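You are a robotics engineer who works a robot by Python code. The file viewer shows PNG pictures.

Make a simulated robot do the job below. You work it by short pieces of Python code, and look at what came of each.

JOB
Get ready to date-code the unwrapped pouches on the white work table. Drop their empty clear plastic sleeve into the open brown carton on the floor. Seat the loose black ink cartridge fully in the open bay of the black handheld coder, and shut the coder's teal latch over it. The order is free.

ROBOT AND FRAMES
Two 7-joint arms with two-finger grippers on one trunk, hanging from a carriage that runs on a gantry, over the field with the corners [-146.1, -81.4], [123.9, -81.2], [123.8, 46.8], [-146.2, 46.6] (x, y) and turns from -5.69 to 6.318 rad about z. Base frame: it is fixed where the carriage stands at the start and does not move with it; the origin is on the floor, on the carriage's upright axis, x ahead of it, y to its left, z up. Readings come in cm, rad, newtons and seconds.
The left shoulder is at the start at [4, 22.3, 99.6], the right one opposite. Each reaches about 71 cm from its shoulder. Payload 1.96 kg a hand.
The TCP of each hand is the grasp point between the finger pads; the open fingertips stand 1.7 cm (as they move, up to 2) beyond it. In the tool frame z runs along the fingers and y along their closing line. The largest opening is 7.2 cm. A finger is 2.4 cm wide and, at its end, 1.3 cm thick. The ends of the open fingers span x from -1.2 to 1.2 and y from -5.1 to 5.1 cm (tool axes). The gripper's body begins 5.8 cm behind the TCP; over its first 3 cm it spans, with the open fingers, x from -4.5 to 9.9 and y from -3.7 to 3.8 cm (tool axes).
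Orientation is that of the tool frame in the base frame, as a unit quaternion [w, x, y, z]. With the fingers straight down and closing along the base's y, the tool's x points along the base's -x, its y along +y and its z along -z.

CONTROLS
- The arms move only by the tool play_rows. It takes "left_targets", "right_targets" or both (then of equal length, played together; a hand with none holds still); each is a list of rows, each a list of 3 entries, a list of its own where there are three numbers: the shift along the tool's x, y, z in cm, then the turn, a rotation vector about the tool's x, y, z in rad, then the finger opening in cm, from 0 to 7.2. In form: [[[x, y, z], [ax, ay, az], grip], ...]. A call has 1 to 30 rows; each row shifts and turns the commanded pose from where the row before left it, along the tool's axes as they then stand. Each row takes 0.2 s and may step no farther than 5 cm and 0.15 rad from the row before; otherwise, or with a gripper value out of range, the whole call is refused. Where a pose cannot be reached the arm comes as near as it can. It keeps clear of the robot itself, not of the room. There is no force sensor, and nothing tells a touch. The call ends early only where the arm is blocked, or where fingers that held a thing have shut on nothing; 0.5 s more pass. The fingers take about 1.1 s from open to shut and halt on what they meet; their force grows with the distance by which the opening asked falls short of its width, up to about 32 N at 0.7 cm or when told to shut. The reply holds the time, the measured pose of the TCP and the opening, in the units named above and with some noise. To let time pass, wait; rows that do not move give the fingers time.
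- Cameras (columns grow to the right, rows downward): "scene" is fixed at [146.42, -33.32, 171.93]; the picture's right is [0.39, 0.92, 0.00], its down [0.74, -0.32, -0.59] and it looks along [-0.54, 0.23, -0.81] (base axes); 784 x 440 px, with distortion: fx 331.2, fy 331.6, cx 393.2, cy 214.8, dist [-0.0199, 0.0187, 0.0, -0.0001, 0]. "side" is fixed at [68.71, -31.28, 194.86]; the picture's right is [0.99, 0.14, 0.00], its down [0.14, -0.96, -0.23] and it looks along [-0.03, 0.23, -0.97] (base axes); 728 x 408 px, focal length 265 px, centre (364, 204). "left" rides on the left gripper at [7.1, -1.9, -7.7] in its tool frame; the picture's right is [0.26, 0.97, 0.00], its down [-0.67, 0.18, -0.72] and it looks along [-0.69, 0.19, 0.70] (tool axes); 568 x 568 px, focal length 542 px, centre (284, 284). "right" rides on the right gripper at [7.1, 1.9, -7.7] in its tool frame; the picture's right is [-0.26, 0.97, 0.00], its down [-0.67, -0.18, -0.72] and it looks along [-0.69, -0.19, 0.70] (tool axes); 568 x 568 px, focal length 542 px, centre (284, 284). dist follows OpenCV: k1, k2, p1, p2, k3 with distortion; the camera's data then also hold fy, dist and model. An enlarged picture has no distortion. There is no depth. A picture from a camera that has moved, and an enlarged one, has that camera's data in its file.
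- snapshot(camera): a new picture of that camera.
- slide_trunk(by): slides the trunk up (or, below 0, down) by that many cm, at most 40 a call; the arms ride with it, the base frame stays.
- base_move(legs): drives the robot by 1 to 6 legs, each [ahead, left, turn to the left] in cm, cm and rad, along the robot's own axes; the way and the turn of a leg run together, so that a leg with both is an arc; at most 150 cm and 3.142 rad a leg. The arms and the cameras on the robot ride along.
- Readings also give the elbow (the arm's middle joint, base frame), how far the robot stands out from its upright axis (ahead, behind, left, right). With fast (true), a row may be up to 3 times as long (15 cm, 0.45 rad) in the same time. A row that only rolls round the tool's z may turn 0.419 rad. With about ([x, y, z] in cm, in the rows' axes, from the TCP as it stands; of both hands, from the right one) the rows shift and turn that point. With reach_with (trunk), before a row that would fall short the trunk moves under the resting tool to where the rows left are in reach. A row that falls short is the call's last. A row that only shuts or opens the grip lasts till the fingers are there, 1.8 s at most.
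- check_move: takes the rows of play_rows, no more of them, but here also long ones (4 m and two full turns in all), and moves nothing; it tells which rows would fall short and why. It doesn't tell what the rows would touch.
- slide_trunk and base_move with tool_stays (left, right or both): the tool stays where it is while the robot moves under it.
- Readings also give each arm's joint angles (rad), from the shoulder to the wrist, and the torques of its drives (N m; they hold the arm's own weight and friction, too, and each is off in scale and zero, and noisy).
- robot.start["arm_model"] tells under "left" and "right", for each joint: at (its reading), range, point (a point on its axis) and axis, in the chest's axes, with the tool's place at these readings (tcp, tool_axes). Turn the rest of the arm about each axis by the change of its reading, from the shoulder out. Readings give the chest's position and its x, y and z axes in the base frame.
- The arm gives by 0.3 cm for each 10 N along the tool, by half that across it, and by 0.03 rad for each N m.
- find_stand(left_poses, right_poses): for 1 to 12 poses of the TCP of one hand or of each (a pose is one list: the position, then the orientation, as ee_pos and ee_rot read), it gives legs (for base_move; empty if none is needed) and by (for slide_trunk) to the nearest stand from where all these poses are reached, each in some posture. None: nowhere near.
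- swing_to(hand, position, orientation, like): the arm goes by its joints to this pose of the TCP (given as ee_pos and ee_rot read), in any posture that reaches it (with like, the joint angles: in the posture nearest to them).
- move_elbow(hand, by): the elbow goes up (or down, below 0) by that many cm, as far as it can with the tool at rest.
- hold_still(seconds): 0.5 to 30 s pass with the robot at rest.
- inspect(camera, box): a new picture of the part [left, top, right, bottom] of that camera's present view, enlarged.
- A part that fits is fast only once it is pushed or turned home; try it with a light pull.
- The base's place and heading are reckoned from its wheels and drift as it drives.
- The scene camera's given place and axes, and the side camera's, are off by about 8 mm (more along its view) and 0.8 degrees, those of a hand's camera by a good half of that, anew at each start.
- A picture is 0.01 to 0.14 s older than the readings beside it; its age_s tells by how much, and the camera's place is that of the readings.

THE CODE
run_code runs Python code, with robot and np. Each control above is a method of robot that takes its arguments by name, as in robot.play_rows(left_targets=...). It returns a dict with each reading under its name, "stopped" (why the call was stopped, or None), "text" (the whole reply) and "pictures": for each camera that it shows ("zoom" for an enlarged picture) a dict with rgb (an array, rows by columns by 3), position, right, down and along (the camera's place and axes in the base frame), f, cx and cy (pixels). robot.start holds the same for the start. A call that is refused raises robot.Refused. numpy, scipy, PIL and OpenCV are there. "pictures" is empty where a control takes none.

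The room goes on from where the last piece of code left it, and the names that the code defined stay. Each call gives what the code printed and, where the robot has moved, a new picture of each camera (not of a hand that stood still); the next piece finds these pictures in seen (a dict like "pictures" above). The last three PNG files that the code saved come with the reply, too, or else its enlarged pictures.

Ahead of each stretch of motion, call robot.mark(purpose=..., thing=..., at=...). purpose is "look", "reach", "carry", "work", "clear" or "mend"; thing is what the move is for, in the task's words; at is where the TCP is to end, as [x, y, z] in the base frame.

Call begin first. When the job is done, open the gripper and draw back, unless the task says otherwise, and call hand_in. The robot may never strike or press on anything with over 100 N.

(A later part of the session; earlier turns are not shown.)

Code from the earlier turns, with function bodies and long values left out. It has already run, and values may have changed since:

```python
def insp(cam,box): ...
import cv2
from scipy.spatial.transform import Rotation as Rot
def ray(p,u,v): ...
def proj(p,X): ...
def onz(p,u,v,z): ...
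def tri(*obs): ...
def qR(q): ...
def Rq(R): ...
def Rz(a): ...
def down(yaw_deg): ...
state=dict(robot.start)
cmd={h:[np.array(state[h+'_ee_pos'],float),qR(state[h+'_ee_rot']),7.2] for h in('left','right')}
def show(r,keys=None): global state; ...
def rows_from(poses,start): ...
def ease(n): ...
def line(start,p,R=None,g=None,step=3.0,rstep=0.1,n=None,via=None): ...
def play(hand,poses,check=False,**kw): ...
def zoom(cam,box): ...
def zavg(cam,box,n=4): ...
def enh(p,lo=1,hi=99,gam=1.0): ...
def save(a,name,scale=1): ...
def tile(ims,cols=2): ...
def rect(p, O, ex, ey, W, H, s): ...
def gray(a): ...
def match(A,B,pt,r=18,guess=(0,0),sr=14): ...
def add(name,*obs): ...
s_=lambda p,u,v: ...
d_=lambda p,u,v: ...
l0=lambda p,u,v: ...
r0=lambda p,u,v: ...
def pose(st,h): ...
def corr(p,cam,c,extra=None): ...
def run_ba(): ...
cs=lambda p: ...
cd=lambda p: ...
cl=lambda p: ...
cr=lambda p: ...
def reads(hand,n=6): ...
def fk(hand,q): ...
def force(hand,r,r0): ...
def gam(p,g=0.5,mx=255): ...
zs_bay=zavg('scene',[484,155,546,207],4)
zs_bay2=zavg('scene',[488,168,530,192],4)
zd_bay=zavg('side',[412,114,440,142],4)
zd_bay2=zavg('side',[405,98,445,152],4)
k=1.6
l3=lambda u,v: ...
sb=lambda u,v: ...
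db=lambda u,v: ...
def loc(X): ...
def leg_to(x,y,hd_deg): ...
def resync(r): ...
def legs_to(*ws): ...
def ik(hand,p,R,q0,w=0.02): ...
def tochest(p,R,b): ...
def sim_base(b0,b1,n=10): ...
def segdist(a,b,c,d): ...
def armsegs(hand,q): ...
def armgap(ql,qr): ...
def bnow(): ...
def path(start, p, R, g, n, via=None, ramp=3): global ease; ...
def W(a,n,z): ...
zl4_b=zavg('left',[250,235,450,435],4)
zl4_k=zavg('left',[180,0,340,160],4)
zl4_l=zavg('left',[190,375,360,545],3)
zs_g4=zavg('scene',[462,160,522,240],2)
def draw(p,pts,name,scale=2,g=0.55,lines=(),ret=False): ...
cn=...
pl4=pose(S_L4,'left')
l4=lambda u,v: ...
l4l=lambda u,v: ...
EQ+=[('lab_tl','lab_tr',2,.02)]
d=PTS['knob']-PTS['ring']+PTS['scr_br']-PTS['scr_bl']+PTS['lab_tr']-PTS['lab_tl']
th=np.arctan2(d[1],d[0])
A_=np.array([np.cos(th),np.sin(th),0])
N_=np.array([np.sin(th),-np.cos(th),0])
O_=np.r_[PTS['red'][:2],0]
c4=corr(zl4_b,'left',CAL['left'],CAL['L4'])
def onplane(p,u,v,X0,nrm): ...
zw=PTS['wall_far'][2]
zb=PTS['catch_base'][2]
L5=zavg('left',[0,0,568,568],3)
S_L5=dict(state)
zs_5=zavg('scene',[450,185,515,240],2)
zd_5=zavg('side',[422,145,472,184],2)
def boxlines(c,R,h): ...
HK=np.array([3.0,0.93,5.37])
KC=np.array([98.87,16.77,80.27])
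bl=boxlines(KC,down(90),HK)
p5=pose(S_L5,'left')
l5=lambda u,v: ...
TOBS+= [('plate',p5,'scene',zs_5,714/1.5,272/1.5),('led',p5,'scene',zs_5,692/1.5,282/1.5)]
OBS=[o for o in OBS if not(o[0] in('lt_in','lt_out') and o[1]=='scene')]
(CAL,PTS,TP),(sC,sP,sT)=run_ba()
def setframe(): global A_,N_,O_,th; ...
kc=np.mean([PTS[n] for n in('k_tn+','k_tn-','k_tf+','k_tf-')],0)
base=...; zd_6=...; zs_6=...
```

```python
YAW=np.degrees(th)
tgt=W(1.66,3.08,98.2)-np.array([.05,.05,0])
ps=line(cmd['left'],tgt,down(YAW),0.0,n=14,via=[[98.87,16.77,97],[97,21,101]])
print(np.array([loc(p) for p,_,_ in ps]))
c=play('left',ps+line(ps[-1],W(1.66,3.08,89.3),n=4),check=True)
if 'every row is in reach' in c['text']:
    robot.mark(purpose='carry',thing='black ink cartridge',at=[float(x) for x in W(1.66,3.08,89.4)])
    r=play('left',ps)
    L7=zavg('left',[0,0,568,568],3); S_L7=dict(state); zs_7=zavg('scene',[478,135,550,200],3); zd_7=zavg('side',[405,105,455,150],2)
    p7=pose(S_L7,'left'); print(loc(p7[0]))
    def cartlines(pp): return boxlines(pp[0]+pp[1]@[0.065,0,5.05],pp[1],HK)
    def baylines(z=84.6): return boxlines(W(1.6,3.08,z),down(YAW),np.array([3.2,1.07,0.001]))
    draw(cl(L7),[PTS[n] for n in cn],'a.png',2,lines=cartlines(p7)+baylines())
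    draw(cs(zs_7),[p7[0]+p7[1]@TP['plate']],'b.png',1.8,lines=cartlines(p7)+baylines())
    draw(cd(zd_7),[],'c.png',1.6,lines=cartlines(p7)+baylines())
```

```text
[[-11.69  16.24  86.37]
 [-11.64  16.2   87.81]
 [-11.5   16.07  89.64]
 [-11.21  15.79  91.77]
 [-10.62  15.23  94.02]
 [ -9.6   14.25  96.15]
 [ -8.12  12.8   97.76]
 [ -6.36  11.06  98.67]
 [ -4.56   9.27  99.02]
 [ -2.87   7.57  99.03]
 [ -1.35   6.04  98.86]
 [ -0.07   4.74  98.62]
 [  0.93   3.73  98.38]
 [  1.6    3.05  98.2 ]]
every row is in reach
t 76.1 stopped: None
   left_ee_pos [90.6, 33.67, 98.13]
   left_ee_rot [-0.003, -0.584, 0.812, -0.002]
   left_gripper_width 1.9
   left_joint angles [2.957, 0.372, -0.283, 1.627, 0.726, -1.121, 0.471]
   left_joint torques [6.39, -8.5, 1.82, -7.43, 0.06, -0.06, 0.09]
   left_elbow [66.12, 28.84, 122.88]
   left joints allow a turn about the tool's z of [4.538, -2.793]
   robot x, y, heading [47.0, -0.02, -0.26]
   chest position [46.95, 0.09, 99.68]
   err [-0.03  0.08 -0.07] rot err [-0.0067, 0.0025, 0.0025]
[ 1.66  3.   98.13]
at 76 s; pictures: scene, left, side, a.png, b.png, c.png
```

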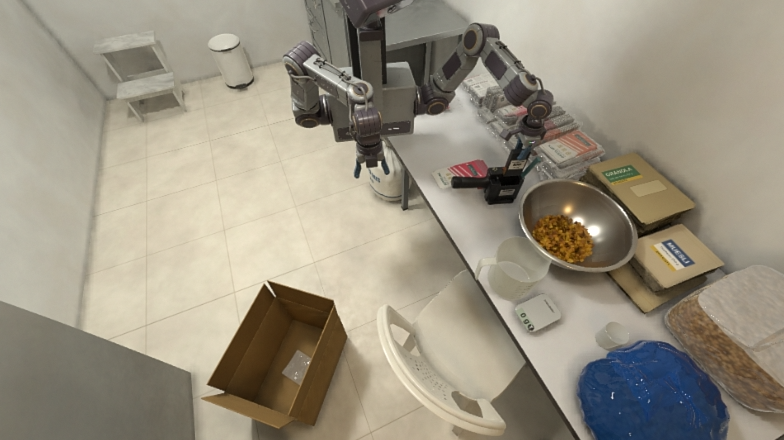

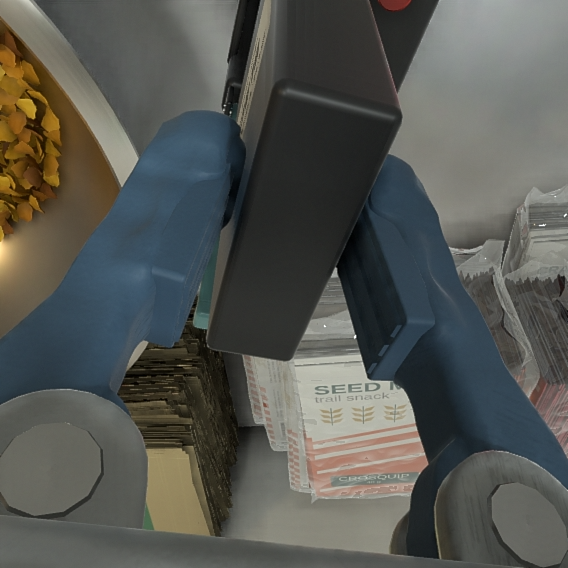

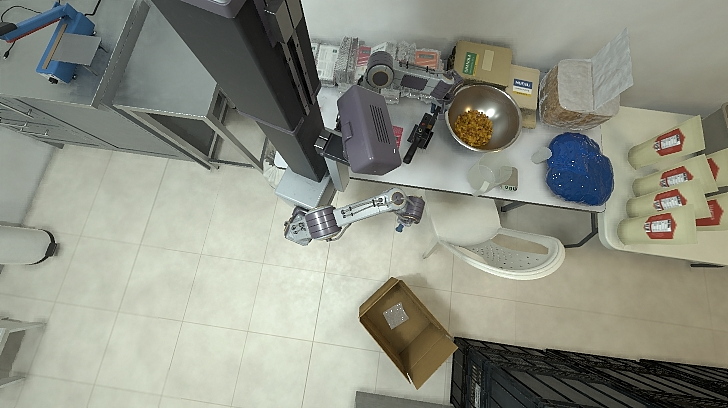

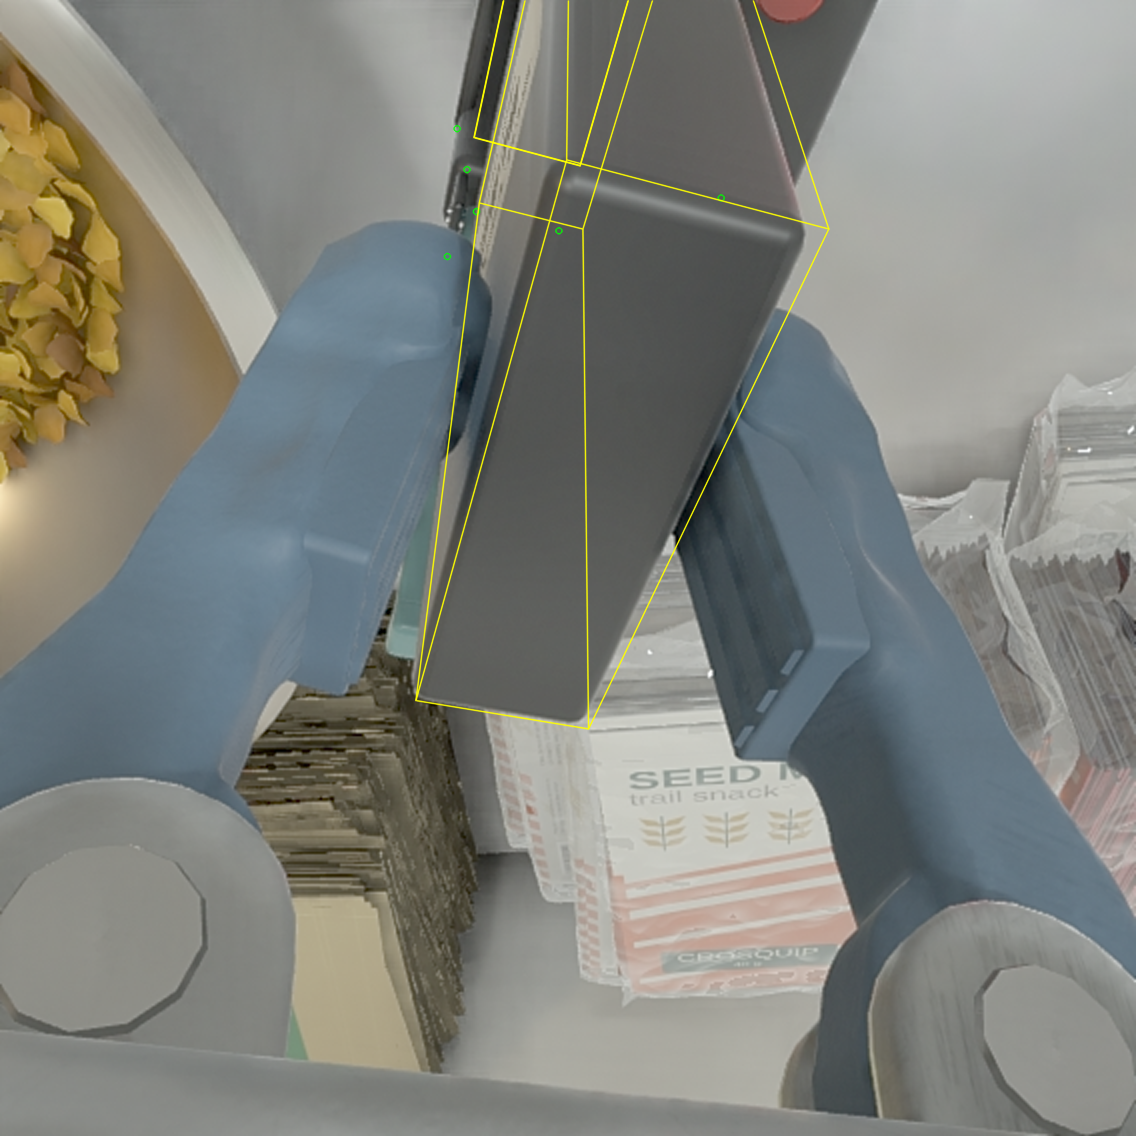

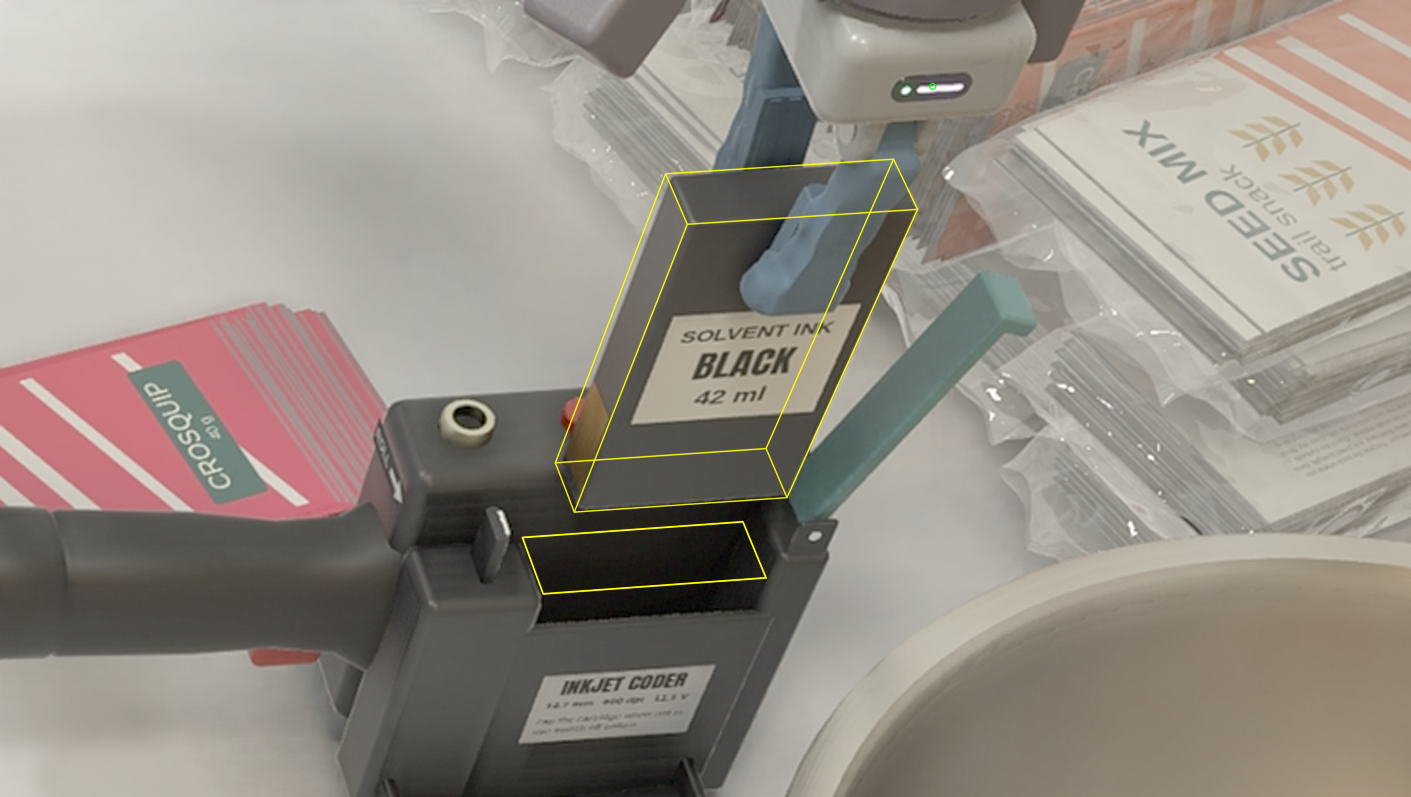

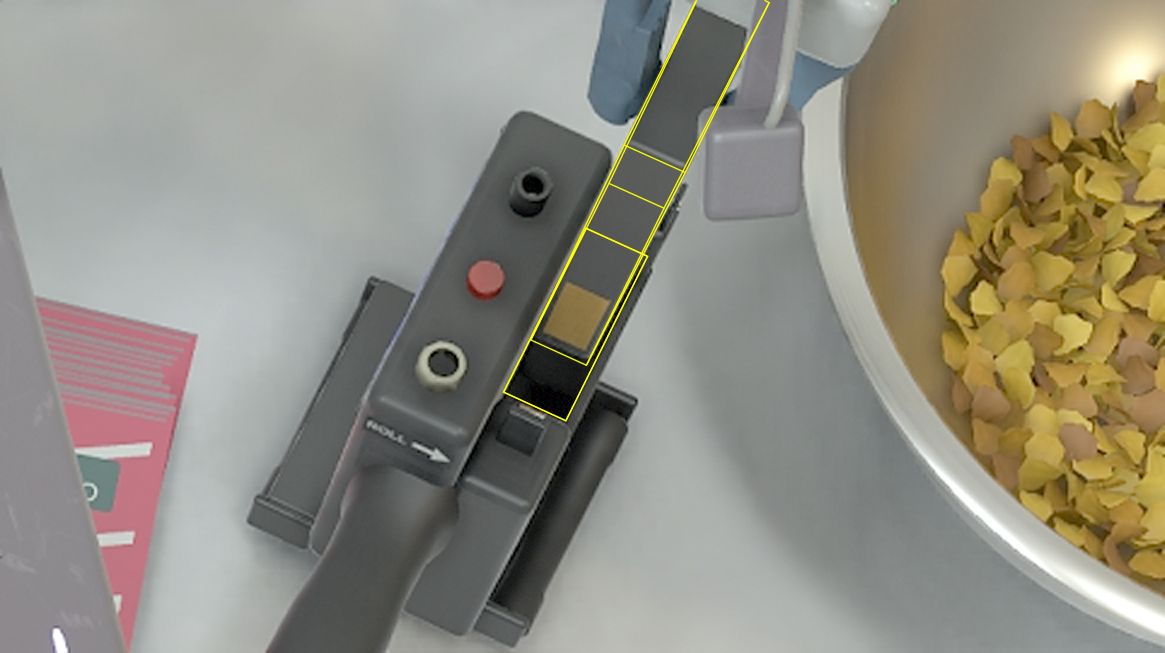

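```python
zd_7b=zavg('side',[412,114,440,142],4); zs_7b=zavg('scene',[488,162,530,190],4)
def patch(p):
    a=p['rgb']; m=((a[...,0]-a[...,2])>18)&((a[...,1]-a[...,2])>10)&(a[...,0]>1.15*a[...,1])&(a[...,0]<1.9*a[...,1])
    n,lab,st,cen=cv2.connectedComponentsWithStats(m.astype(np.uint8)); return [(st[i,4],cen[i]+0.5) for i in range(1,n) if st[i,4]>100]
print(patch(zd_7b),patch(zs_7b),patch(zd_6),patch(zs_6))
def near(p,f,X):
    uv=proj(f(p),X); return min([c for _,c in patch(p)],key=lambda c:np.linalg.norm(c-uv))
X6=np.array([98.94,13.76,76.5]); X7=W(-1.45,3,89.3)
t6=tri((cd(zd_6),*near(zd_6,cd,X6)),(cs(zs_6),*near(zs_6,cs,X6))); t7=tri((cd(zd_7b),*near(zd_7b,cd,X7)),(cs(zs_7b),*near(zs_7b,cs,X7)))
print(t6,t7,loc(t7[0]))
print('tool z in coder frame',p7[1][:,2]@A_,p7[1][:,2]@N_)
# view of the outer plane of the bay, rectified
im=rect(cs(zs_7b),W(-6,4.05,92),A_,[0,0,-1],14,11,80); im=gam(im,.5,160).copy()
for a in(-1.6,4.8): cv2.line(im,(int((a+6)*80),0),(int((a+6)*80),880),(255,255,0),1)
save(im,'a.png')
im=rect(cd(zd_7b),W(8,-1,86),N_,-A_,7,14,70); im=gam(im,.5,160).copy()
for n in(2.0,3.08,4.16): cv2.line(im,(int((n+1)*70),0),(int((n+1)*70),980),(255,255,0),1)
im0=gam(rect(cd(zd_bay),W(8,-1,86),N_,-A_,7,14,70),.5,160)
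save(tile([im,im0]),'b.png')
```

```text
[(np.int32(5740), array([711.19,  77.81])), (np.int32(2766), array([416.34, 186.24]))] [(np.int32(3618), array([321.89, 132.3 ]))] [(np.int32(4284), array([674.92,  18.15])), (np.int32(787), array([282.96, 326.15]))] [(np.int32(435), array([449.84,  15.16])), (np.int32(114), array([522.47,   6.54])), (np.int32(8905), array([760.89, 278.29])), (np.int32(1162), array([277.96, 363.87]))]
(array([98.94, 13.72, 76.96]), array([0.01, 0.01])) (array([89.61, 30.77, 89.83]), array([0.01, 0.01])) [-1.4   2.99 89.83]
tool z in coder frame -0.007205651451451592 -0.00023758068976720113
at 76 s; pictures: a.png, b.png
```

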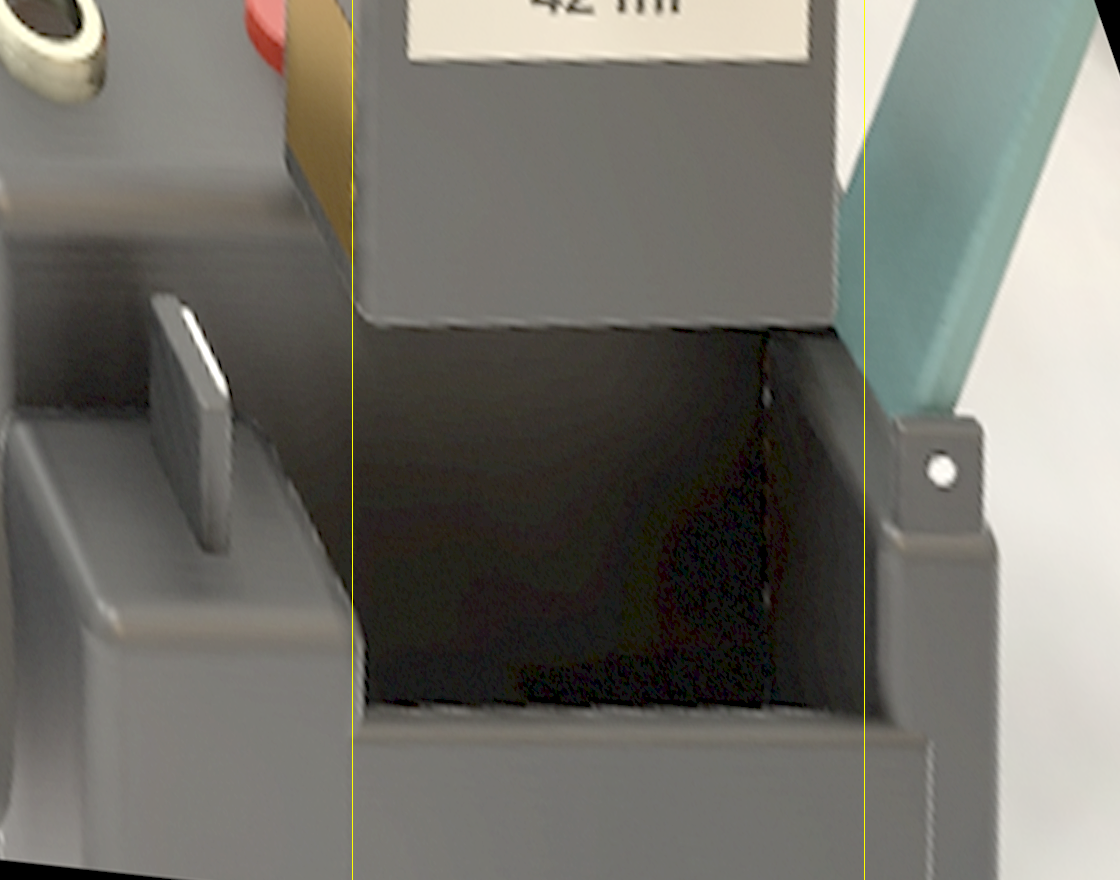

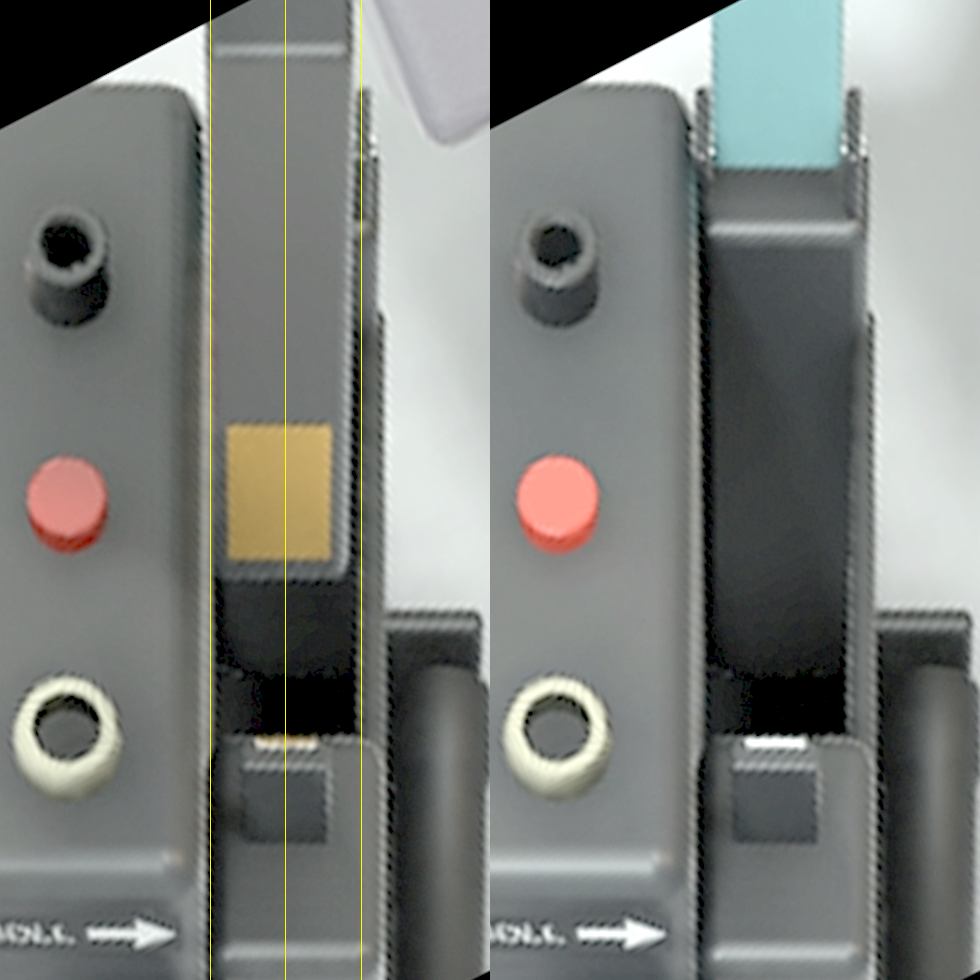

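```python
def nudge(da,dn,dz,ta=0,tn=0,yaw=0,g=None,n=3):
    # ta, tn: change of the tool z axis along the coder's a and n directions
    p,R,g0=cmd['left']; zz=np.array([0,0,-1.])
    Q=Rot.from_rotvec(np.cross(zz,A_)*ta+np.cross(zz,N_)*tn+np.array([0,0,yaw])).as_matrix()@R
    return line(cmd['left'],p+da*A_+dn*N_+[0,0,dz],Q,g,n=n)
def where(r):
    p,R=pose(r,'left'); print('   TCP loc',loc(p),'tilt a,n',round(R[:,2]@A_,4),round(R[:,2]@N_,4),'yaw',round(np.degrees(np.arctan2(-R[1,0],-R[0,0])),2),'F a,n,z',(lambda F:np.array([F@A_,F@N_,F[2]]))(force('left',r,base)))
base=dict(state)
r=play('left',nudge(0.02,0.09,-1.9,ta=0.005,yaw=-0.002,n=4)); where(r)
def lookbay():
    global zd_b8,zs_b8
    zd_b8=zavg('side',[412,114,440,142],3); zs_b8=zavg('scene',[488,162,530,190],3)
    im=rect(cs(zs_b8),W(-6,4.05,92),A_,[0,0,-1],14,11,70); im=gam(im,.5,160).copy()
    for a in(-1.53,4.8): cv2.line(im,(int((a+6)*70),0),(int((a+6)*70),60),(255,255,0),1)
    for z in range(82,92): cv2.putText(im,'-%d'%z,(0,int((92-z)*70)+4),0,0.45,(255,255,0),1)
    im2=rect(cd(zd_b8),W(8,-1,86),N_,-A_,7,14,55); im2=gam(im2,.5,160).copy()
    for n in(3.08,): cv2.line(im2,(int((n+1)*55),0),(int((n+1)*55),980),(255,255,0),1)
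    save(np.hstack([im,im2]),'a.png')
lookbay()
pp=pose(r,'left'); X=pp[0]+pp[1]@[3.06,0,8.35]
t=tri((cd(zd_b8),*near(zd_b8,cd,X)),(cs(zs_b8),*near(zs_b8,cs,X))); print(loc(t[0]),t[1],loc(X))
```

```text
t 77.4 stopped: None
   left_ee_pos [90.63, 33.59, 96.29]
   left_ee_rot [0.002, -0.585, 0.811, 0.001]
   left_gripper_width 1.9
   left_joint angles [2.95, 0.408, -0.265, 1.674, 0.717, -1.045, 0.504]
   left_joint torques [6.41, -7.49, 2.26, -7.16, -0.11, -0.02, 0.14]
   left_elbow [66.35, 29.44, 122.2]
   left joints allow a turn about the tool's z of [4.538, -2.793]
   robot x, y, heading [47.0, -0.02, -0.26]
   chest position [46.94, 0.09, 99.68]
   err [-0.09  0.01 -0.01] rot err [-0.0008, -0.0005, 0.0073]
   TCP loc [ 1.6   3.05 96.29] tilt a,n 0.0044 0.0007 yaw 71.61 F a,n,z [-0.43  1.15 -1.61]
[-1.35  3.11 87.87] [0.01 0.01] [-1.43  3.07 87.93]
at 77 s; pictures: scene, left, side, a.png
```

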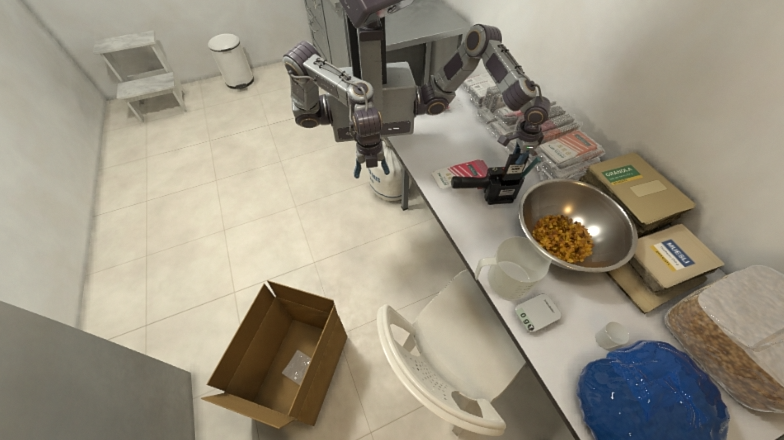

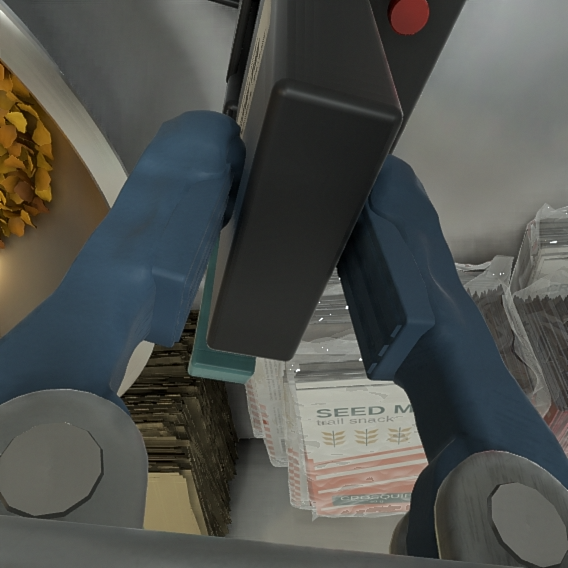

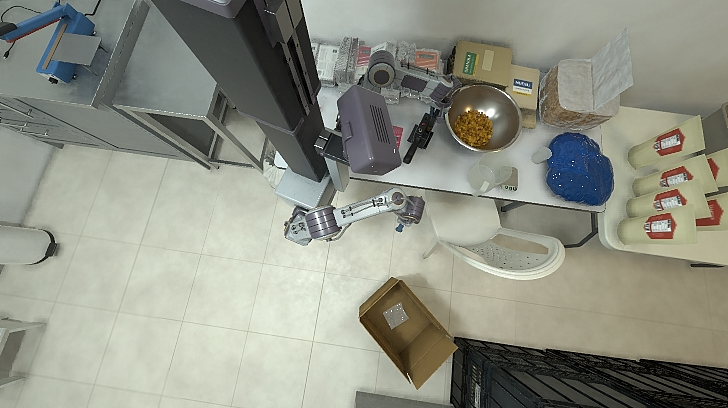

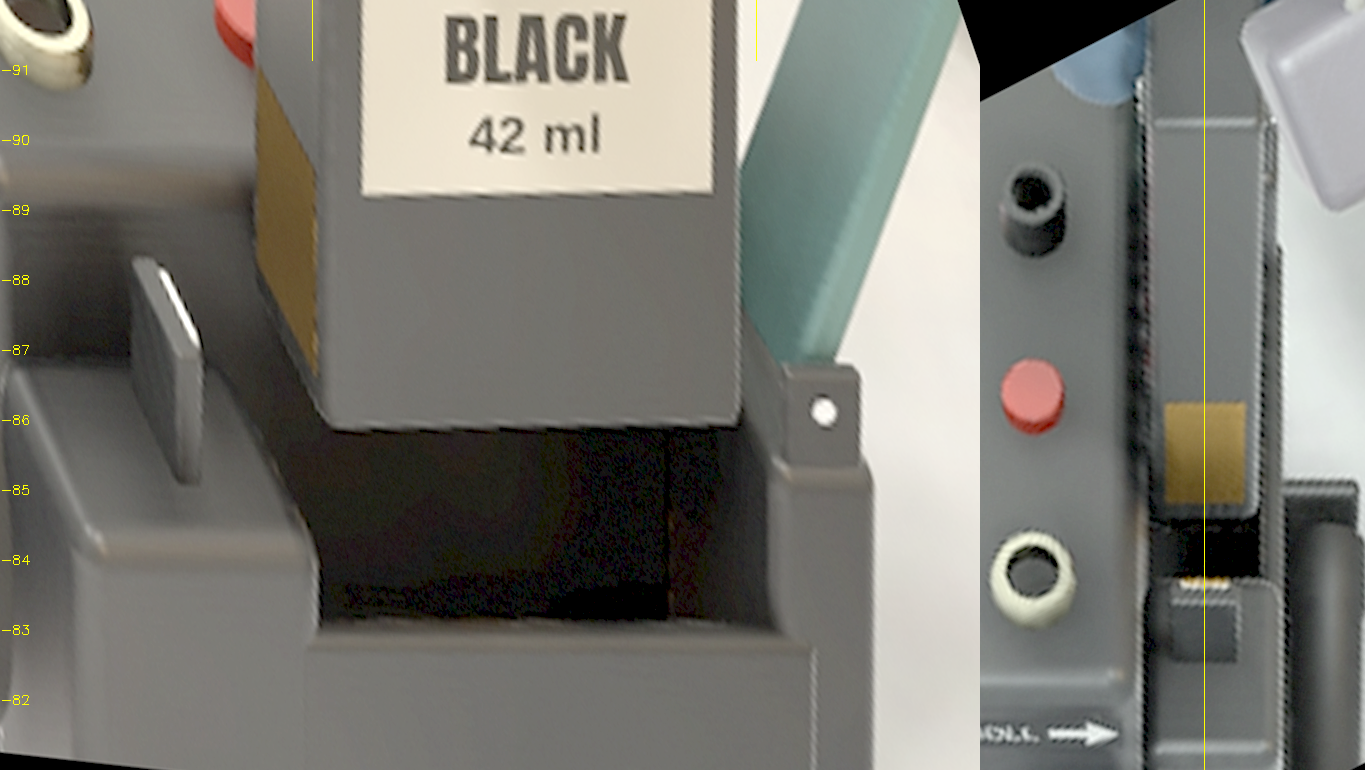

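```python
base=dict(state)
for mv in (dict(da=0.07,dn=0,dz=-3.1,ta=-0.002,yaw=-0.002,n=6),dict(da=0,dn=0,dz=-2.2,n=4),dict(da=0,dn=0,dz=-1.45,n=4)):
    r=play('left',nudge(**mv)); where(r)
    if r['stopped'] or force('left',r,base)[2]<-5: break
lookbay()
```

```text
t 78.9 stopped: None
   left_ee_pos [90.63, 33.72, 93.13]
   left_ee_rot [0.001, -0.581, 0.814, 0.001]
   left_gripper_width 1.9
   left_joint angles [2.927, 0.466, -0.253, 1.731, 0.693, -0.944, 0.534]
   left_joint torques [6.48, -7.82, 2.36, -6.9, -0.09, -0.03, 0.13]
   left_elbow [67.21, 30.44, 121.54]
   left joints allow a turn about the tool's z of [4.363, -2.793]
   robot x, y, heading [47.0, -0.02, -0.26]
   chest position [46.94, 0.09, 99.68]
   err [-0.11  0.07 -0.07] rot err [-0.0, 0.0005, -0.0007]
   TCP loc [ 1.72  3.01 93.13] tilt a,n 0.0028 -0.0005 yaw 71.04 F a,n,z [-0.13 -0.15  0.05]
t 80.1 stopped: None
   left_ee_pos [90.69, 33.58, 90.93]
   left_ee_rot [0.001, -0.581, 0.814, 0.001]
   left_gripper_width 1.9
   left_joint angles [2.904, 0.504, -0.248, 1.765, 0.677, -0.874, 0.557]
   left_joint torques [6.45, -8.0, 2.57, -6.55, -0.13, -0.02, 0.13]
   left_elbow [67.83, 31.59, 120.72]
   left joints allow a turn about the tool's z of [4.363, -2.618]
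   robot x, y, heading [47.0, -0.02, -0.26]
   chest position [46.95, 0.09, 99.68]
   err [-0.05 -0.07 -0.07] rot err [-0.0, 0.0005, -0.0007]
   TCP loc [ 1.61  3.11 90.93] tilt a,n 0.0028 -0.0005 yaw 71.04 F a,n,z [-0.37  0.04 -0.37]
t 81.3 stopped: None
   left_ee_pos [90.59, 33.72, 89.57]
   left_ee_rot [0.001, -0.581, 0.814, 0.001]
   left_gripper_width 1.9
   left_joint angles [2.883, 0.529, -0.244, 1.782, 0.663, -0.831, 0.571]
   left_joint torques [6.41, -8.15, 2.62, -6.39, -0.14, -0.01, 0.14]
   left_elbow [68.11, 31.37, 120.19]
   left joints allow a turn about the tool's z of [4.363, -2.618]
   robot x, y, heading [47.0, -0.02, -0.26]
   chest position [46.94, 0.09, 99.68]
   err [-0.15  0.07  0.02] rot err [-0.0, 0.0005, -0.0007]
   TCP loc [ 1.71  2.97 89.57] tilt a,n 0.0028 -0.0005 yaw 71.04 F a,n,z [-0.42  0.09 -0.53]
at 81 s; pictures: scene, left, side, a.png
```

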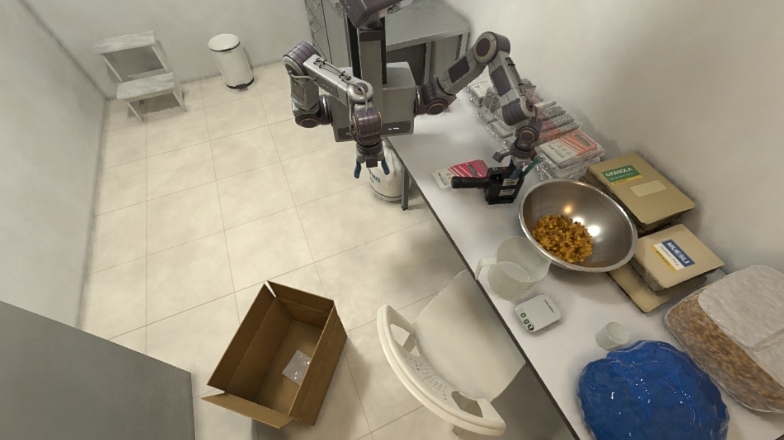

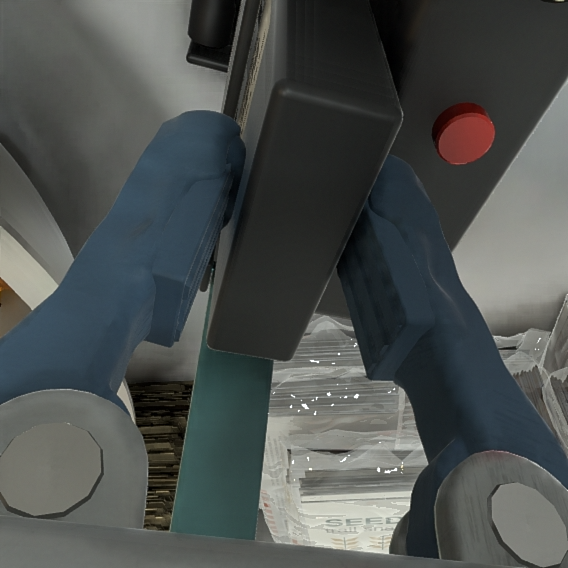

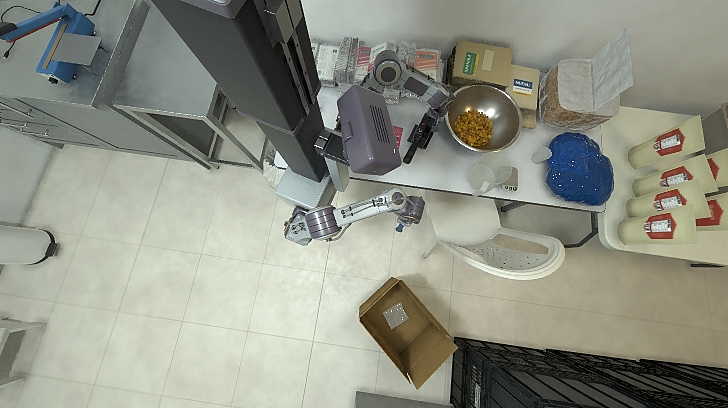

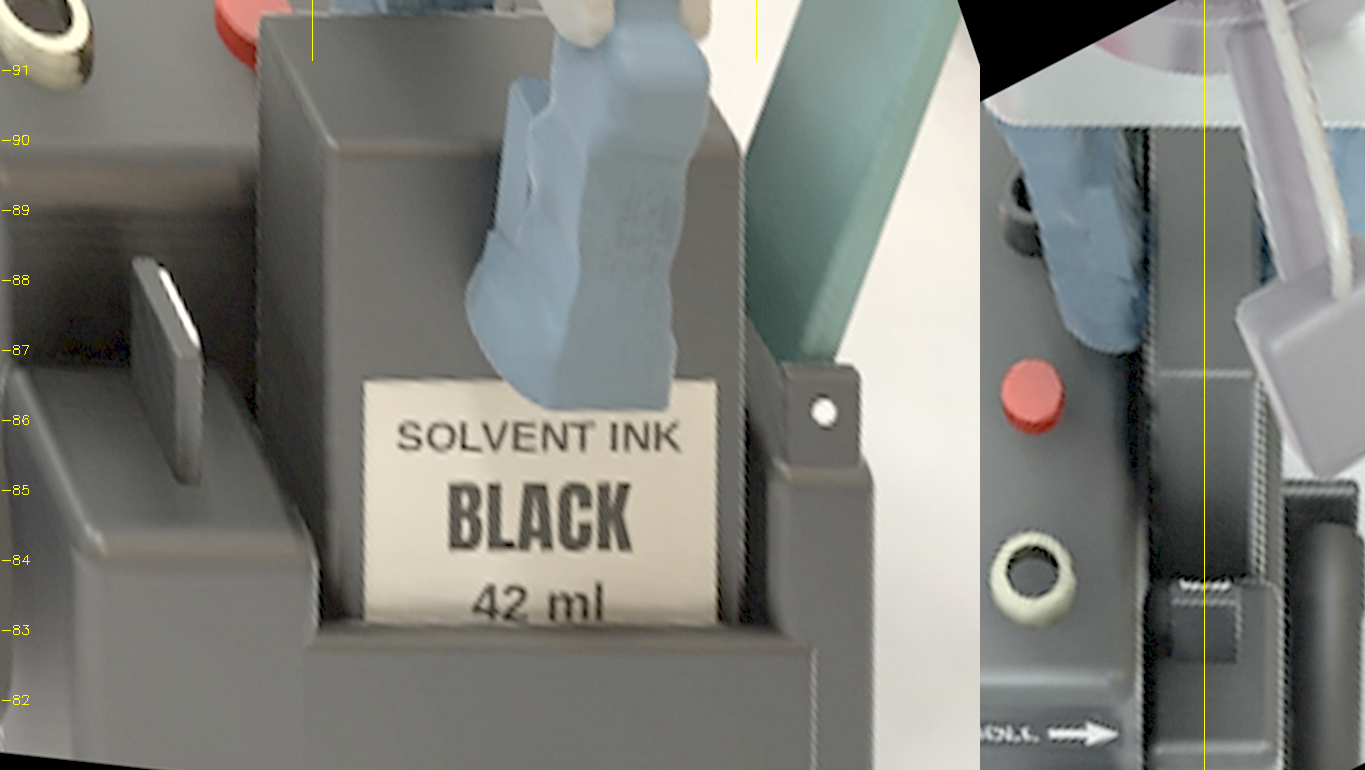

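```python
robot.mark(purpose='clear',thing='black ink cartridge',at=[float(x) for x in cmd['left'][0]])
p,R,g=cmd['left']
r=play('left',[(p,R,2.6)]); where(r)
lookbay()
```

```text
t 81.8 stopped: None
   left_ee_pos [90.59, 33.72, 89.55]
   left_ee_rot [0.001, -0.581, 0.814, 0.001]
   left_gripper_width 2.55
   left_joint angles [2.883, 0.531, -0.244, 1.782, 0.663, -0.829, 0.571]
   left_joint torques [6.4, -8.38, 2.45, -6.35, -0.04, -0.08, 0.1]
   left_elbow [68.11, 31.37, 120.19]
   left joints allow a turn about the tool's z of [4.363, -2.618]
   robot x, y, heading [47.0, -0.02, -0.26]
   chest position [46.95, 0.1, 99.68]
   err [-0.15  0.07  0.  ] rot err [-0.0, 0.0005, -0.0007]
   TCP loc [ 1.71  2.97 89.55] tilt a,n 0.0028 -0.0005 yaw 71.04 F a,n,z [-0.44 -0.6  -0.04]
at 82 s; pictures: scene, left, side, a.png
```

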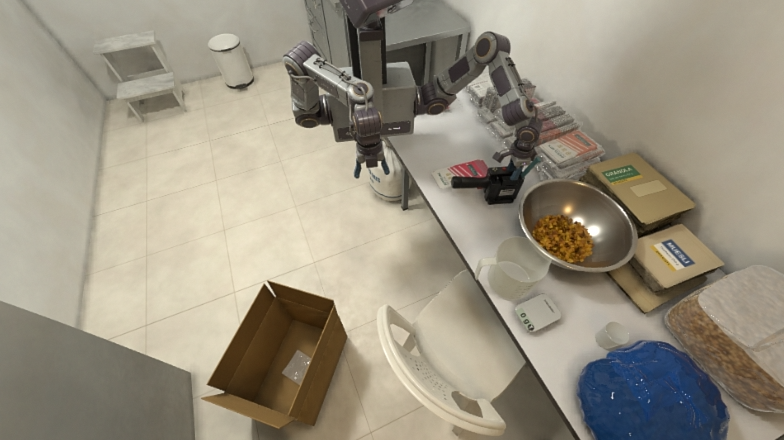

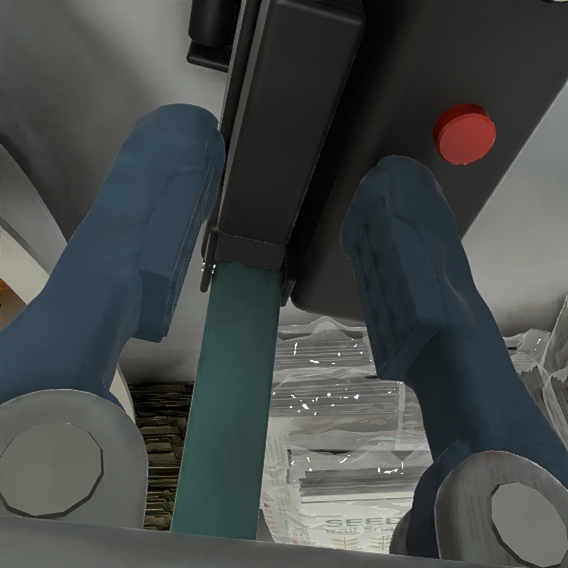

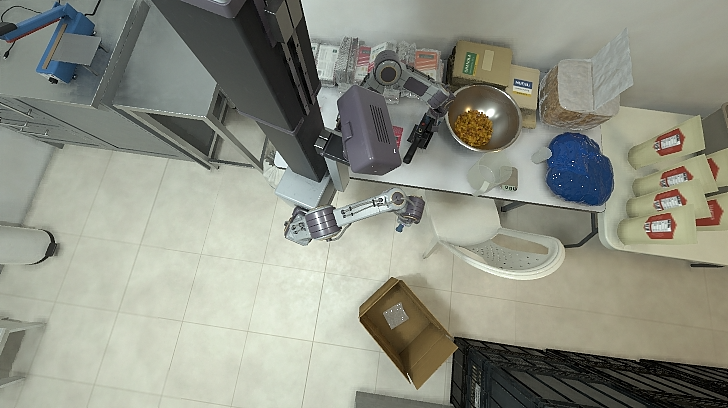

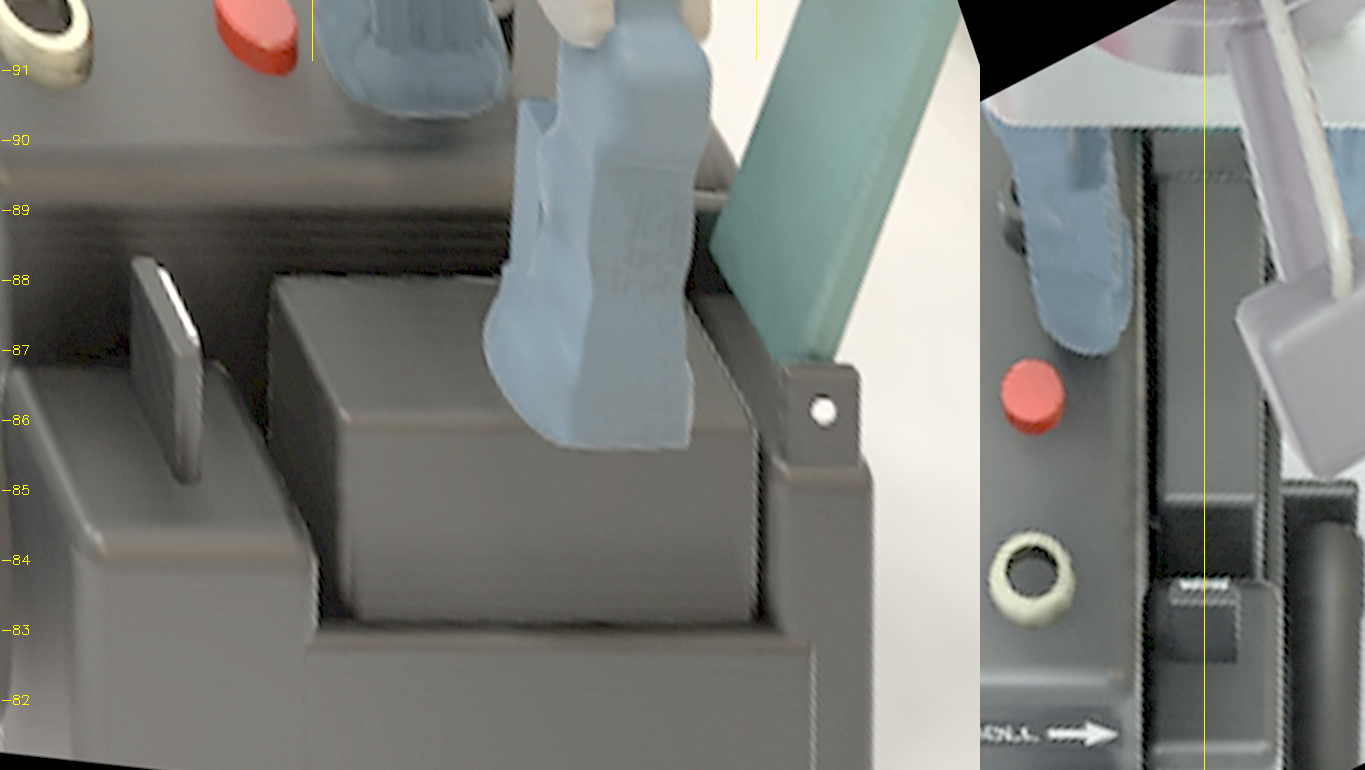

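```python
zs_drop=zs_b8; zd_drop=zd_b8
robot.mark(purpose='work',thing='black ink cartridge',at=[float(x) for x in W(1.75,3.85,87.5)])
p,R,g=cmd['left']
r=play('left',line(cmd['left'],W(1.75,3.9,88.45),down(YAW),0.0,n=5,via=[W(1.75,3.9,89.6),W(1.75,3.9,89.4)])); where(r)
base=dict(state)
for z in (87.9,87.5):
    r=play('left',line(cmd['left'],W(1.75,3.9,z),n=3)); where(r)
    if r['stopped'] or force('left',r,base)[2]<-20: break
lookbay()
```

```text
t 83.2 stopped: None
   left_ee_pos [91.4, 33.46, 88.42]
   left_ee_rot [0.001, -0.581, 0.814, 0.001]
   left_gripper_width 0.0
   left_joint angles [2.836, 0.543, -0.225, 1.761, 0.649, -0.81, 0.585]
   left_joint torques [6.46, -7.81, 2.51, -5.95, -0.17, -0.03, 0.13]
   left_elbow [69.06, 31.57, 119.67]
   left joints allow a turn about the tool's z of [4.363, -2.618]
   robot x, y, heading [47.0, -0.02, -0.26]
   chest position [46.95, 0.1, 99.68]
   err [-0.08 -0.   -0.03] rot err [0.0028, -0.0005, -0.0047]
   TCP loc [ 1.72  3.82 88.42] tilt a,n 0.0028 -0.0005 yaw 71.04 F a,n,z [-0.66  0.08 -1.6 ]
t 84.0 stopped: None
   left_ee_pos [91.32, 33.52, 87.92]
   left_ee_rot [0.001, -0.581, 0.814, 0.001]
   left_gripper_width 0.0
   left_joint angles [2.826, 0.552, -0.223, 1.765, 0.644, -0.794, 0.59]
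   left_joint torques [5.9, -7.39, 2.4, -5.48, -0.14, 0.0, 0.12]
   left_elbow [69.3, 31.75, 119.85]
   left joints allow a turn about the tool's z of [4.363, -2.618]
   robot x, y, heading [47.0, -0.02, -0.26]
   chest position [46.96, 0.1, 99.68]
   err [-0.16  0.06  0.02] rot err [0.0028, -0.0005, -0.0047]
   TCP loc [ 1.75  3.73 87.92] tilt a,n 0.0028 -0.0005 yaw 71.04 F a,n,z [ 0.13 -0.02 -2.  ]
t 84.9 stopped: None
   left_ee_pos [91.35, 33.51, 87.89]
   left_ee_rot [0.001, -0.581, 0.814, 0.001]
   left_gripper_width 0.0
   left_joint angles [2.826, 0.553, -0.223, 1.766, 0.642, -0.792, 0.59]
   left_joint torques [4.03, -5.53, 1.37, -3.8, 0.05, 0.22, 0.12]
   left_elbow [69.32, 31.94, 119.63]
   left joints allow a turn about the tool's z of [4.363, -2.618]
   robot x, y, heading [47.0, -0.02, -0.26]
   chest position [47.0, 0.12, 99.7]
   err [-0.13  0.05  0.39] rot err [0.0028, -0.0005, -0.0047]
   TCP loc [ 1.75  3.76 87.89] tilt a,n 0.0028 -0.0005 yaw 71.04 F a,n,z [ 1.52 -0.16 -9.95]
at 85 s; pictures: scene, left, side, a.png
```

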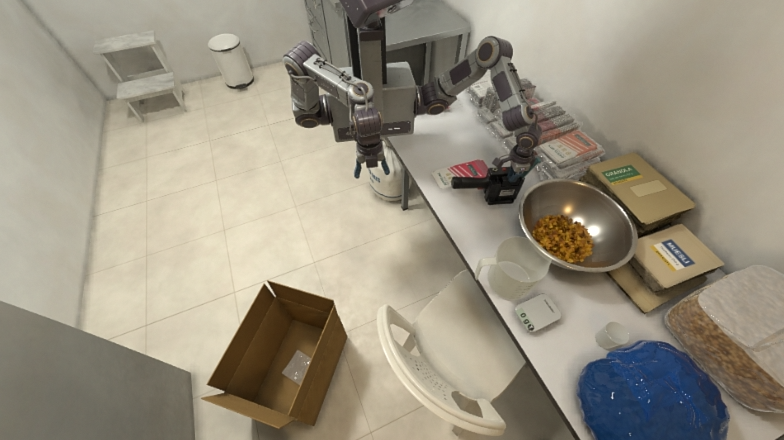

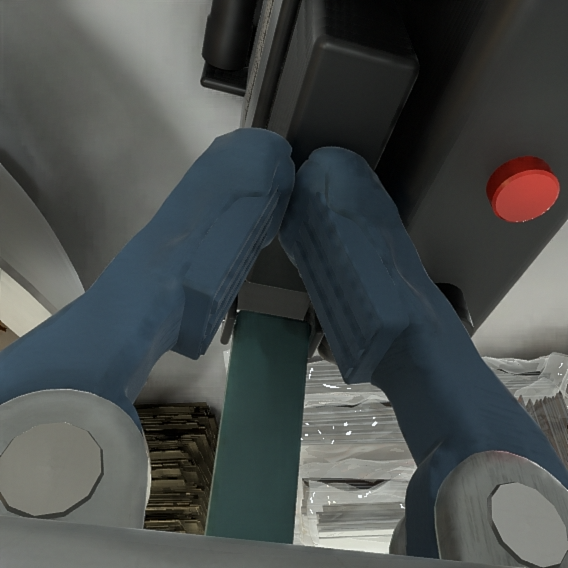

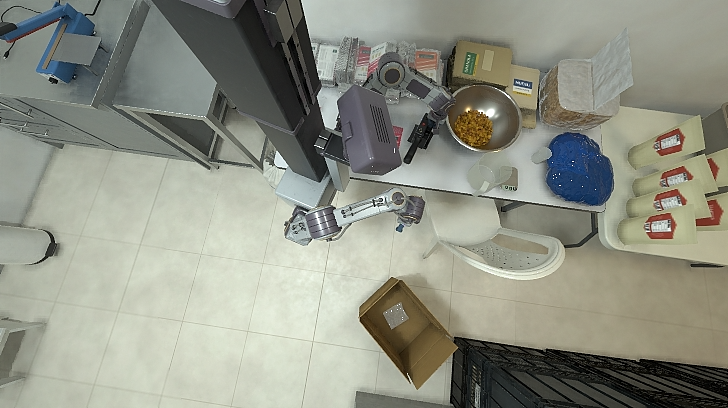

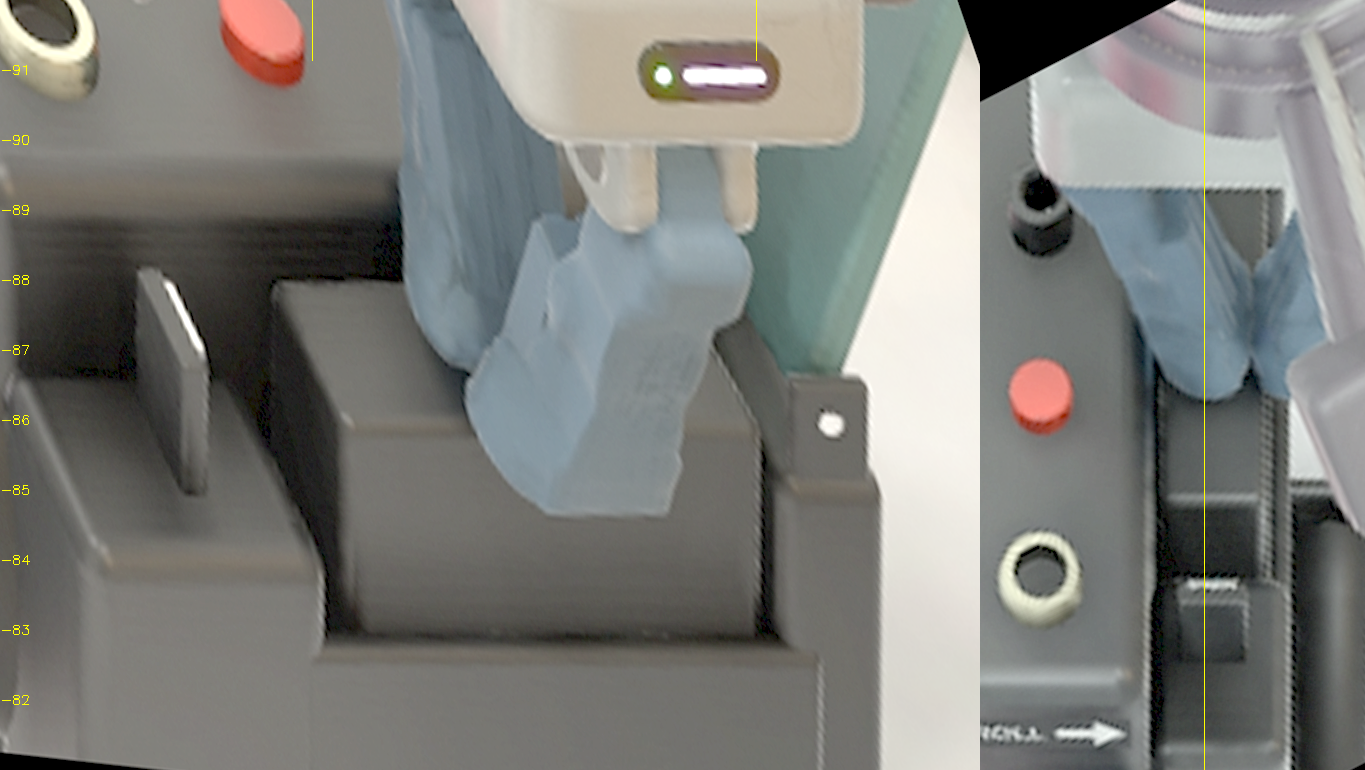

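```python
a=zavg('scene',[484,155,546,207],3); b=zavg('side',[405,98,445,152],3)
def shifts(p0,p1,pts,r=14):
    A,B=gray(gam(p0)),gray(gam(p1))
    for n,pt in pts.items():
        pt=(int(pt[0]/1.6),int(pt[1]/1.6)); q,sc=match(A,B,pt,r=r,sr=20); print('  ',n,q-pt,round(float(sc),2))
SP={'ring':(350,195),'arrow':(268,265),'label':(515,505),'roller near':(265,650),'roller far':(598,615),'trigger':(130,455),'pin':(736,322)}
DP={'ring':(526,390),'arrow':(505,457),'rollerL near':(382,515),'rollerL far':(472,325),'rollerR near':(580,607),'rollerR far':(680,420)}
print('scene px/cm',a['f']/125);shifts(zs_bay,a,SP);print('side px/cm',b['f']/130);shifts(zd_bay2,b,DP)
save(tile([gam(zs_bay,.6),gam(a,.6)],1),'a.png',1.5)
```

```text
scene px/cm 22.5336
   ring [0.91 2.48] 0.96
   arrow [0.91 2.41] 0.97
   label [0.81 2.53] 0.94
   roller near [0.75 2.59] 0.97
   roller far [1.08 2.69] 0.99
   trigger [0.97 2.31] 0.99
   pin [1.08 2.87] 0.92
side px/cm 15.411538461538461
   ring [2.12 0.97] 0.95
   arrow [2.28 0.86] 0.97
   rollerL near [2.07 0.94] 0.98
   rollerL far [1.83 0.84] 0.97
   rollerR near [1.93 0.92] 0.99
   rollerR far [-2.83 -0.91] 0.8
at 85 s; pictures: a.png
```

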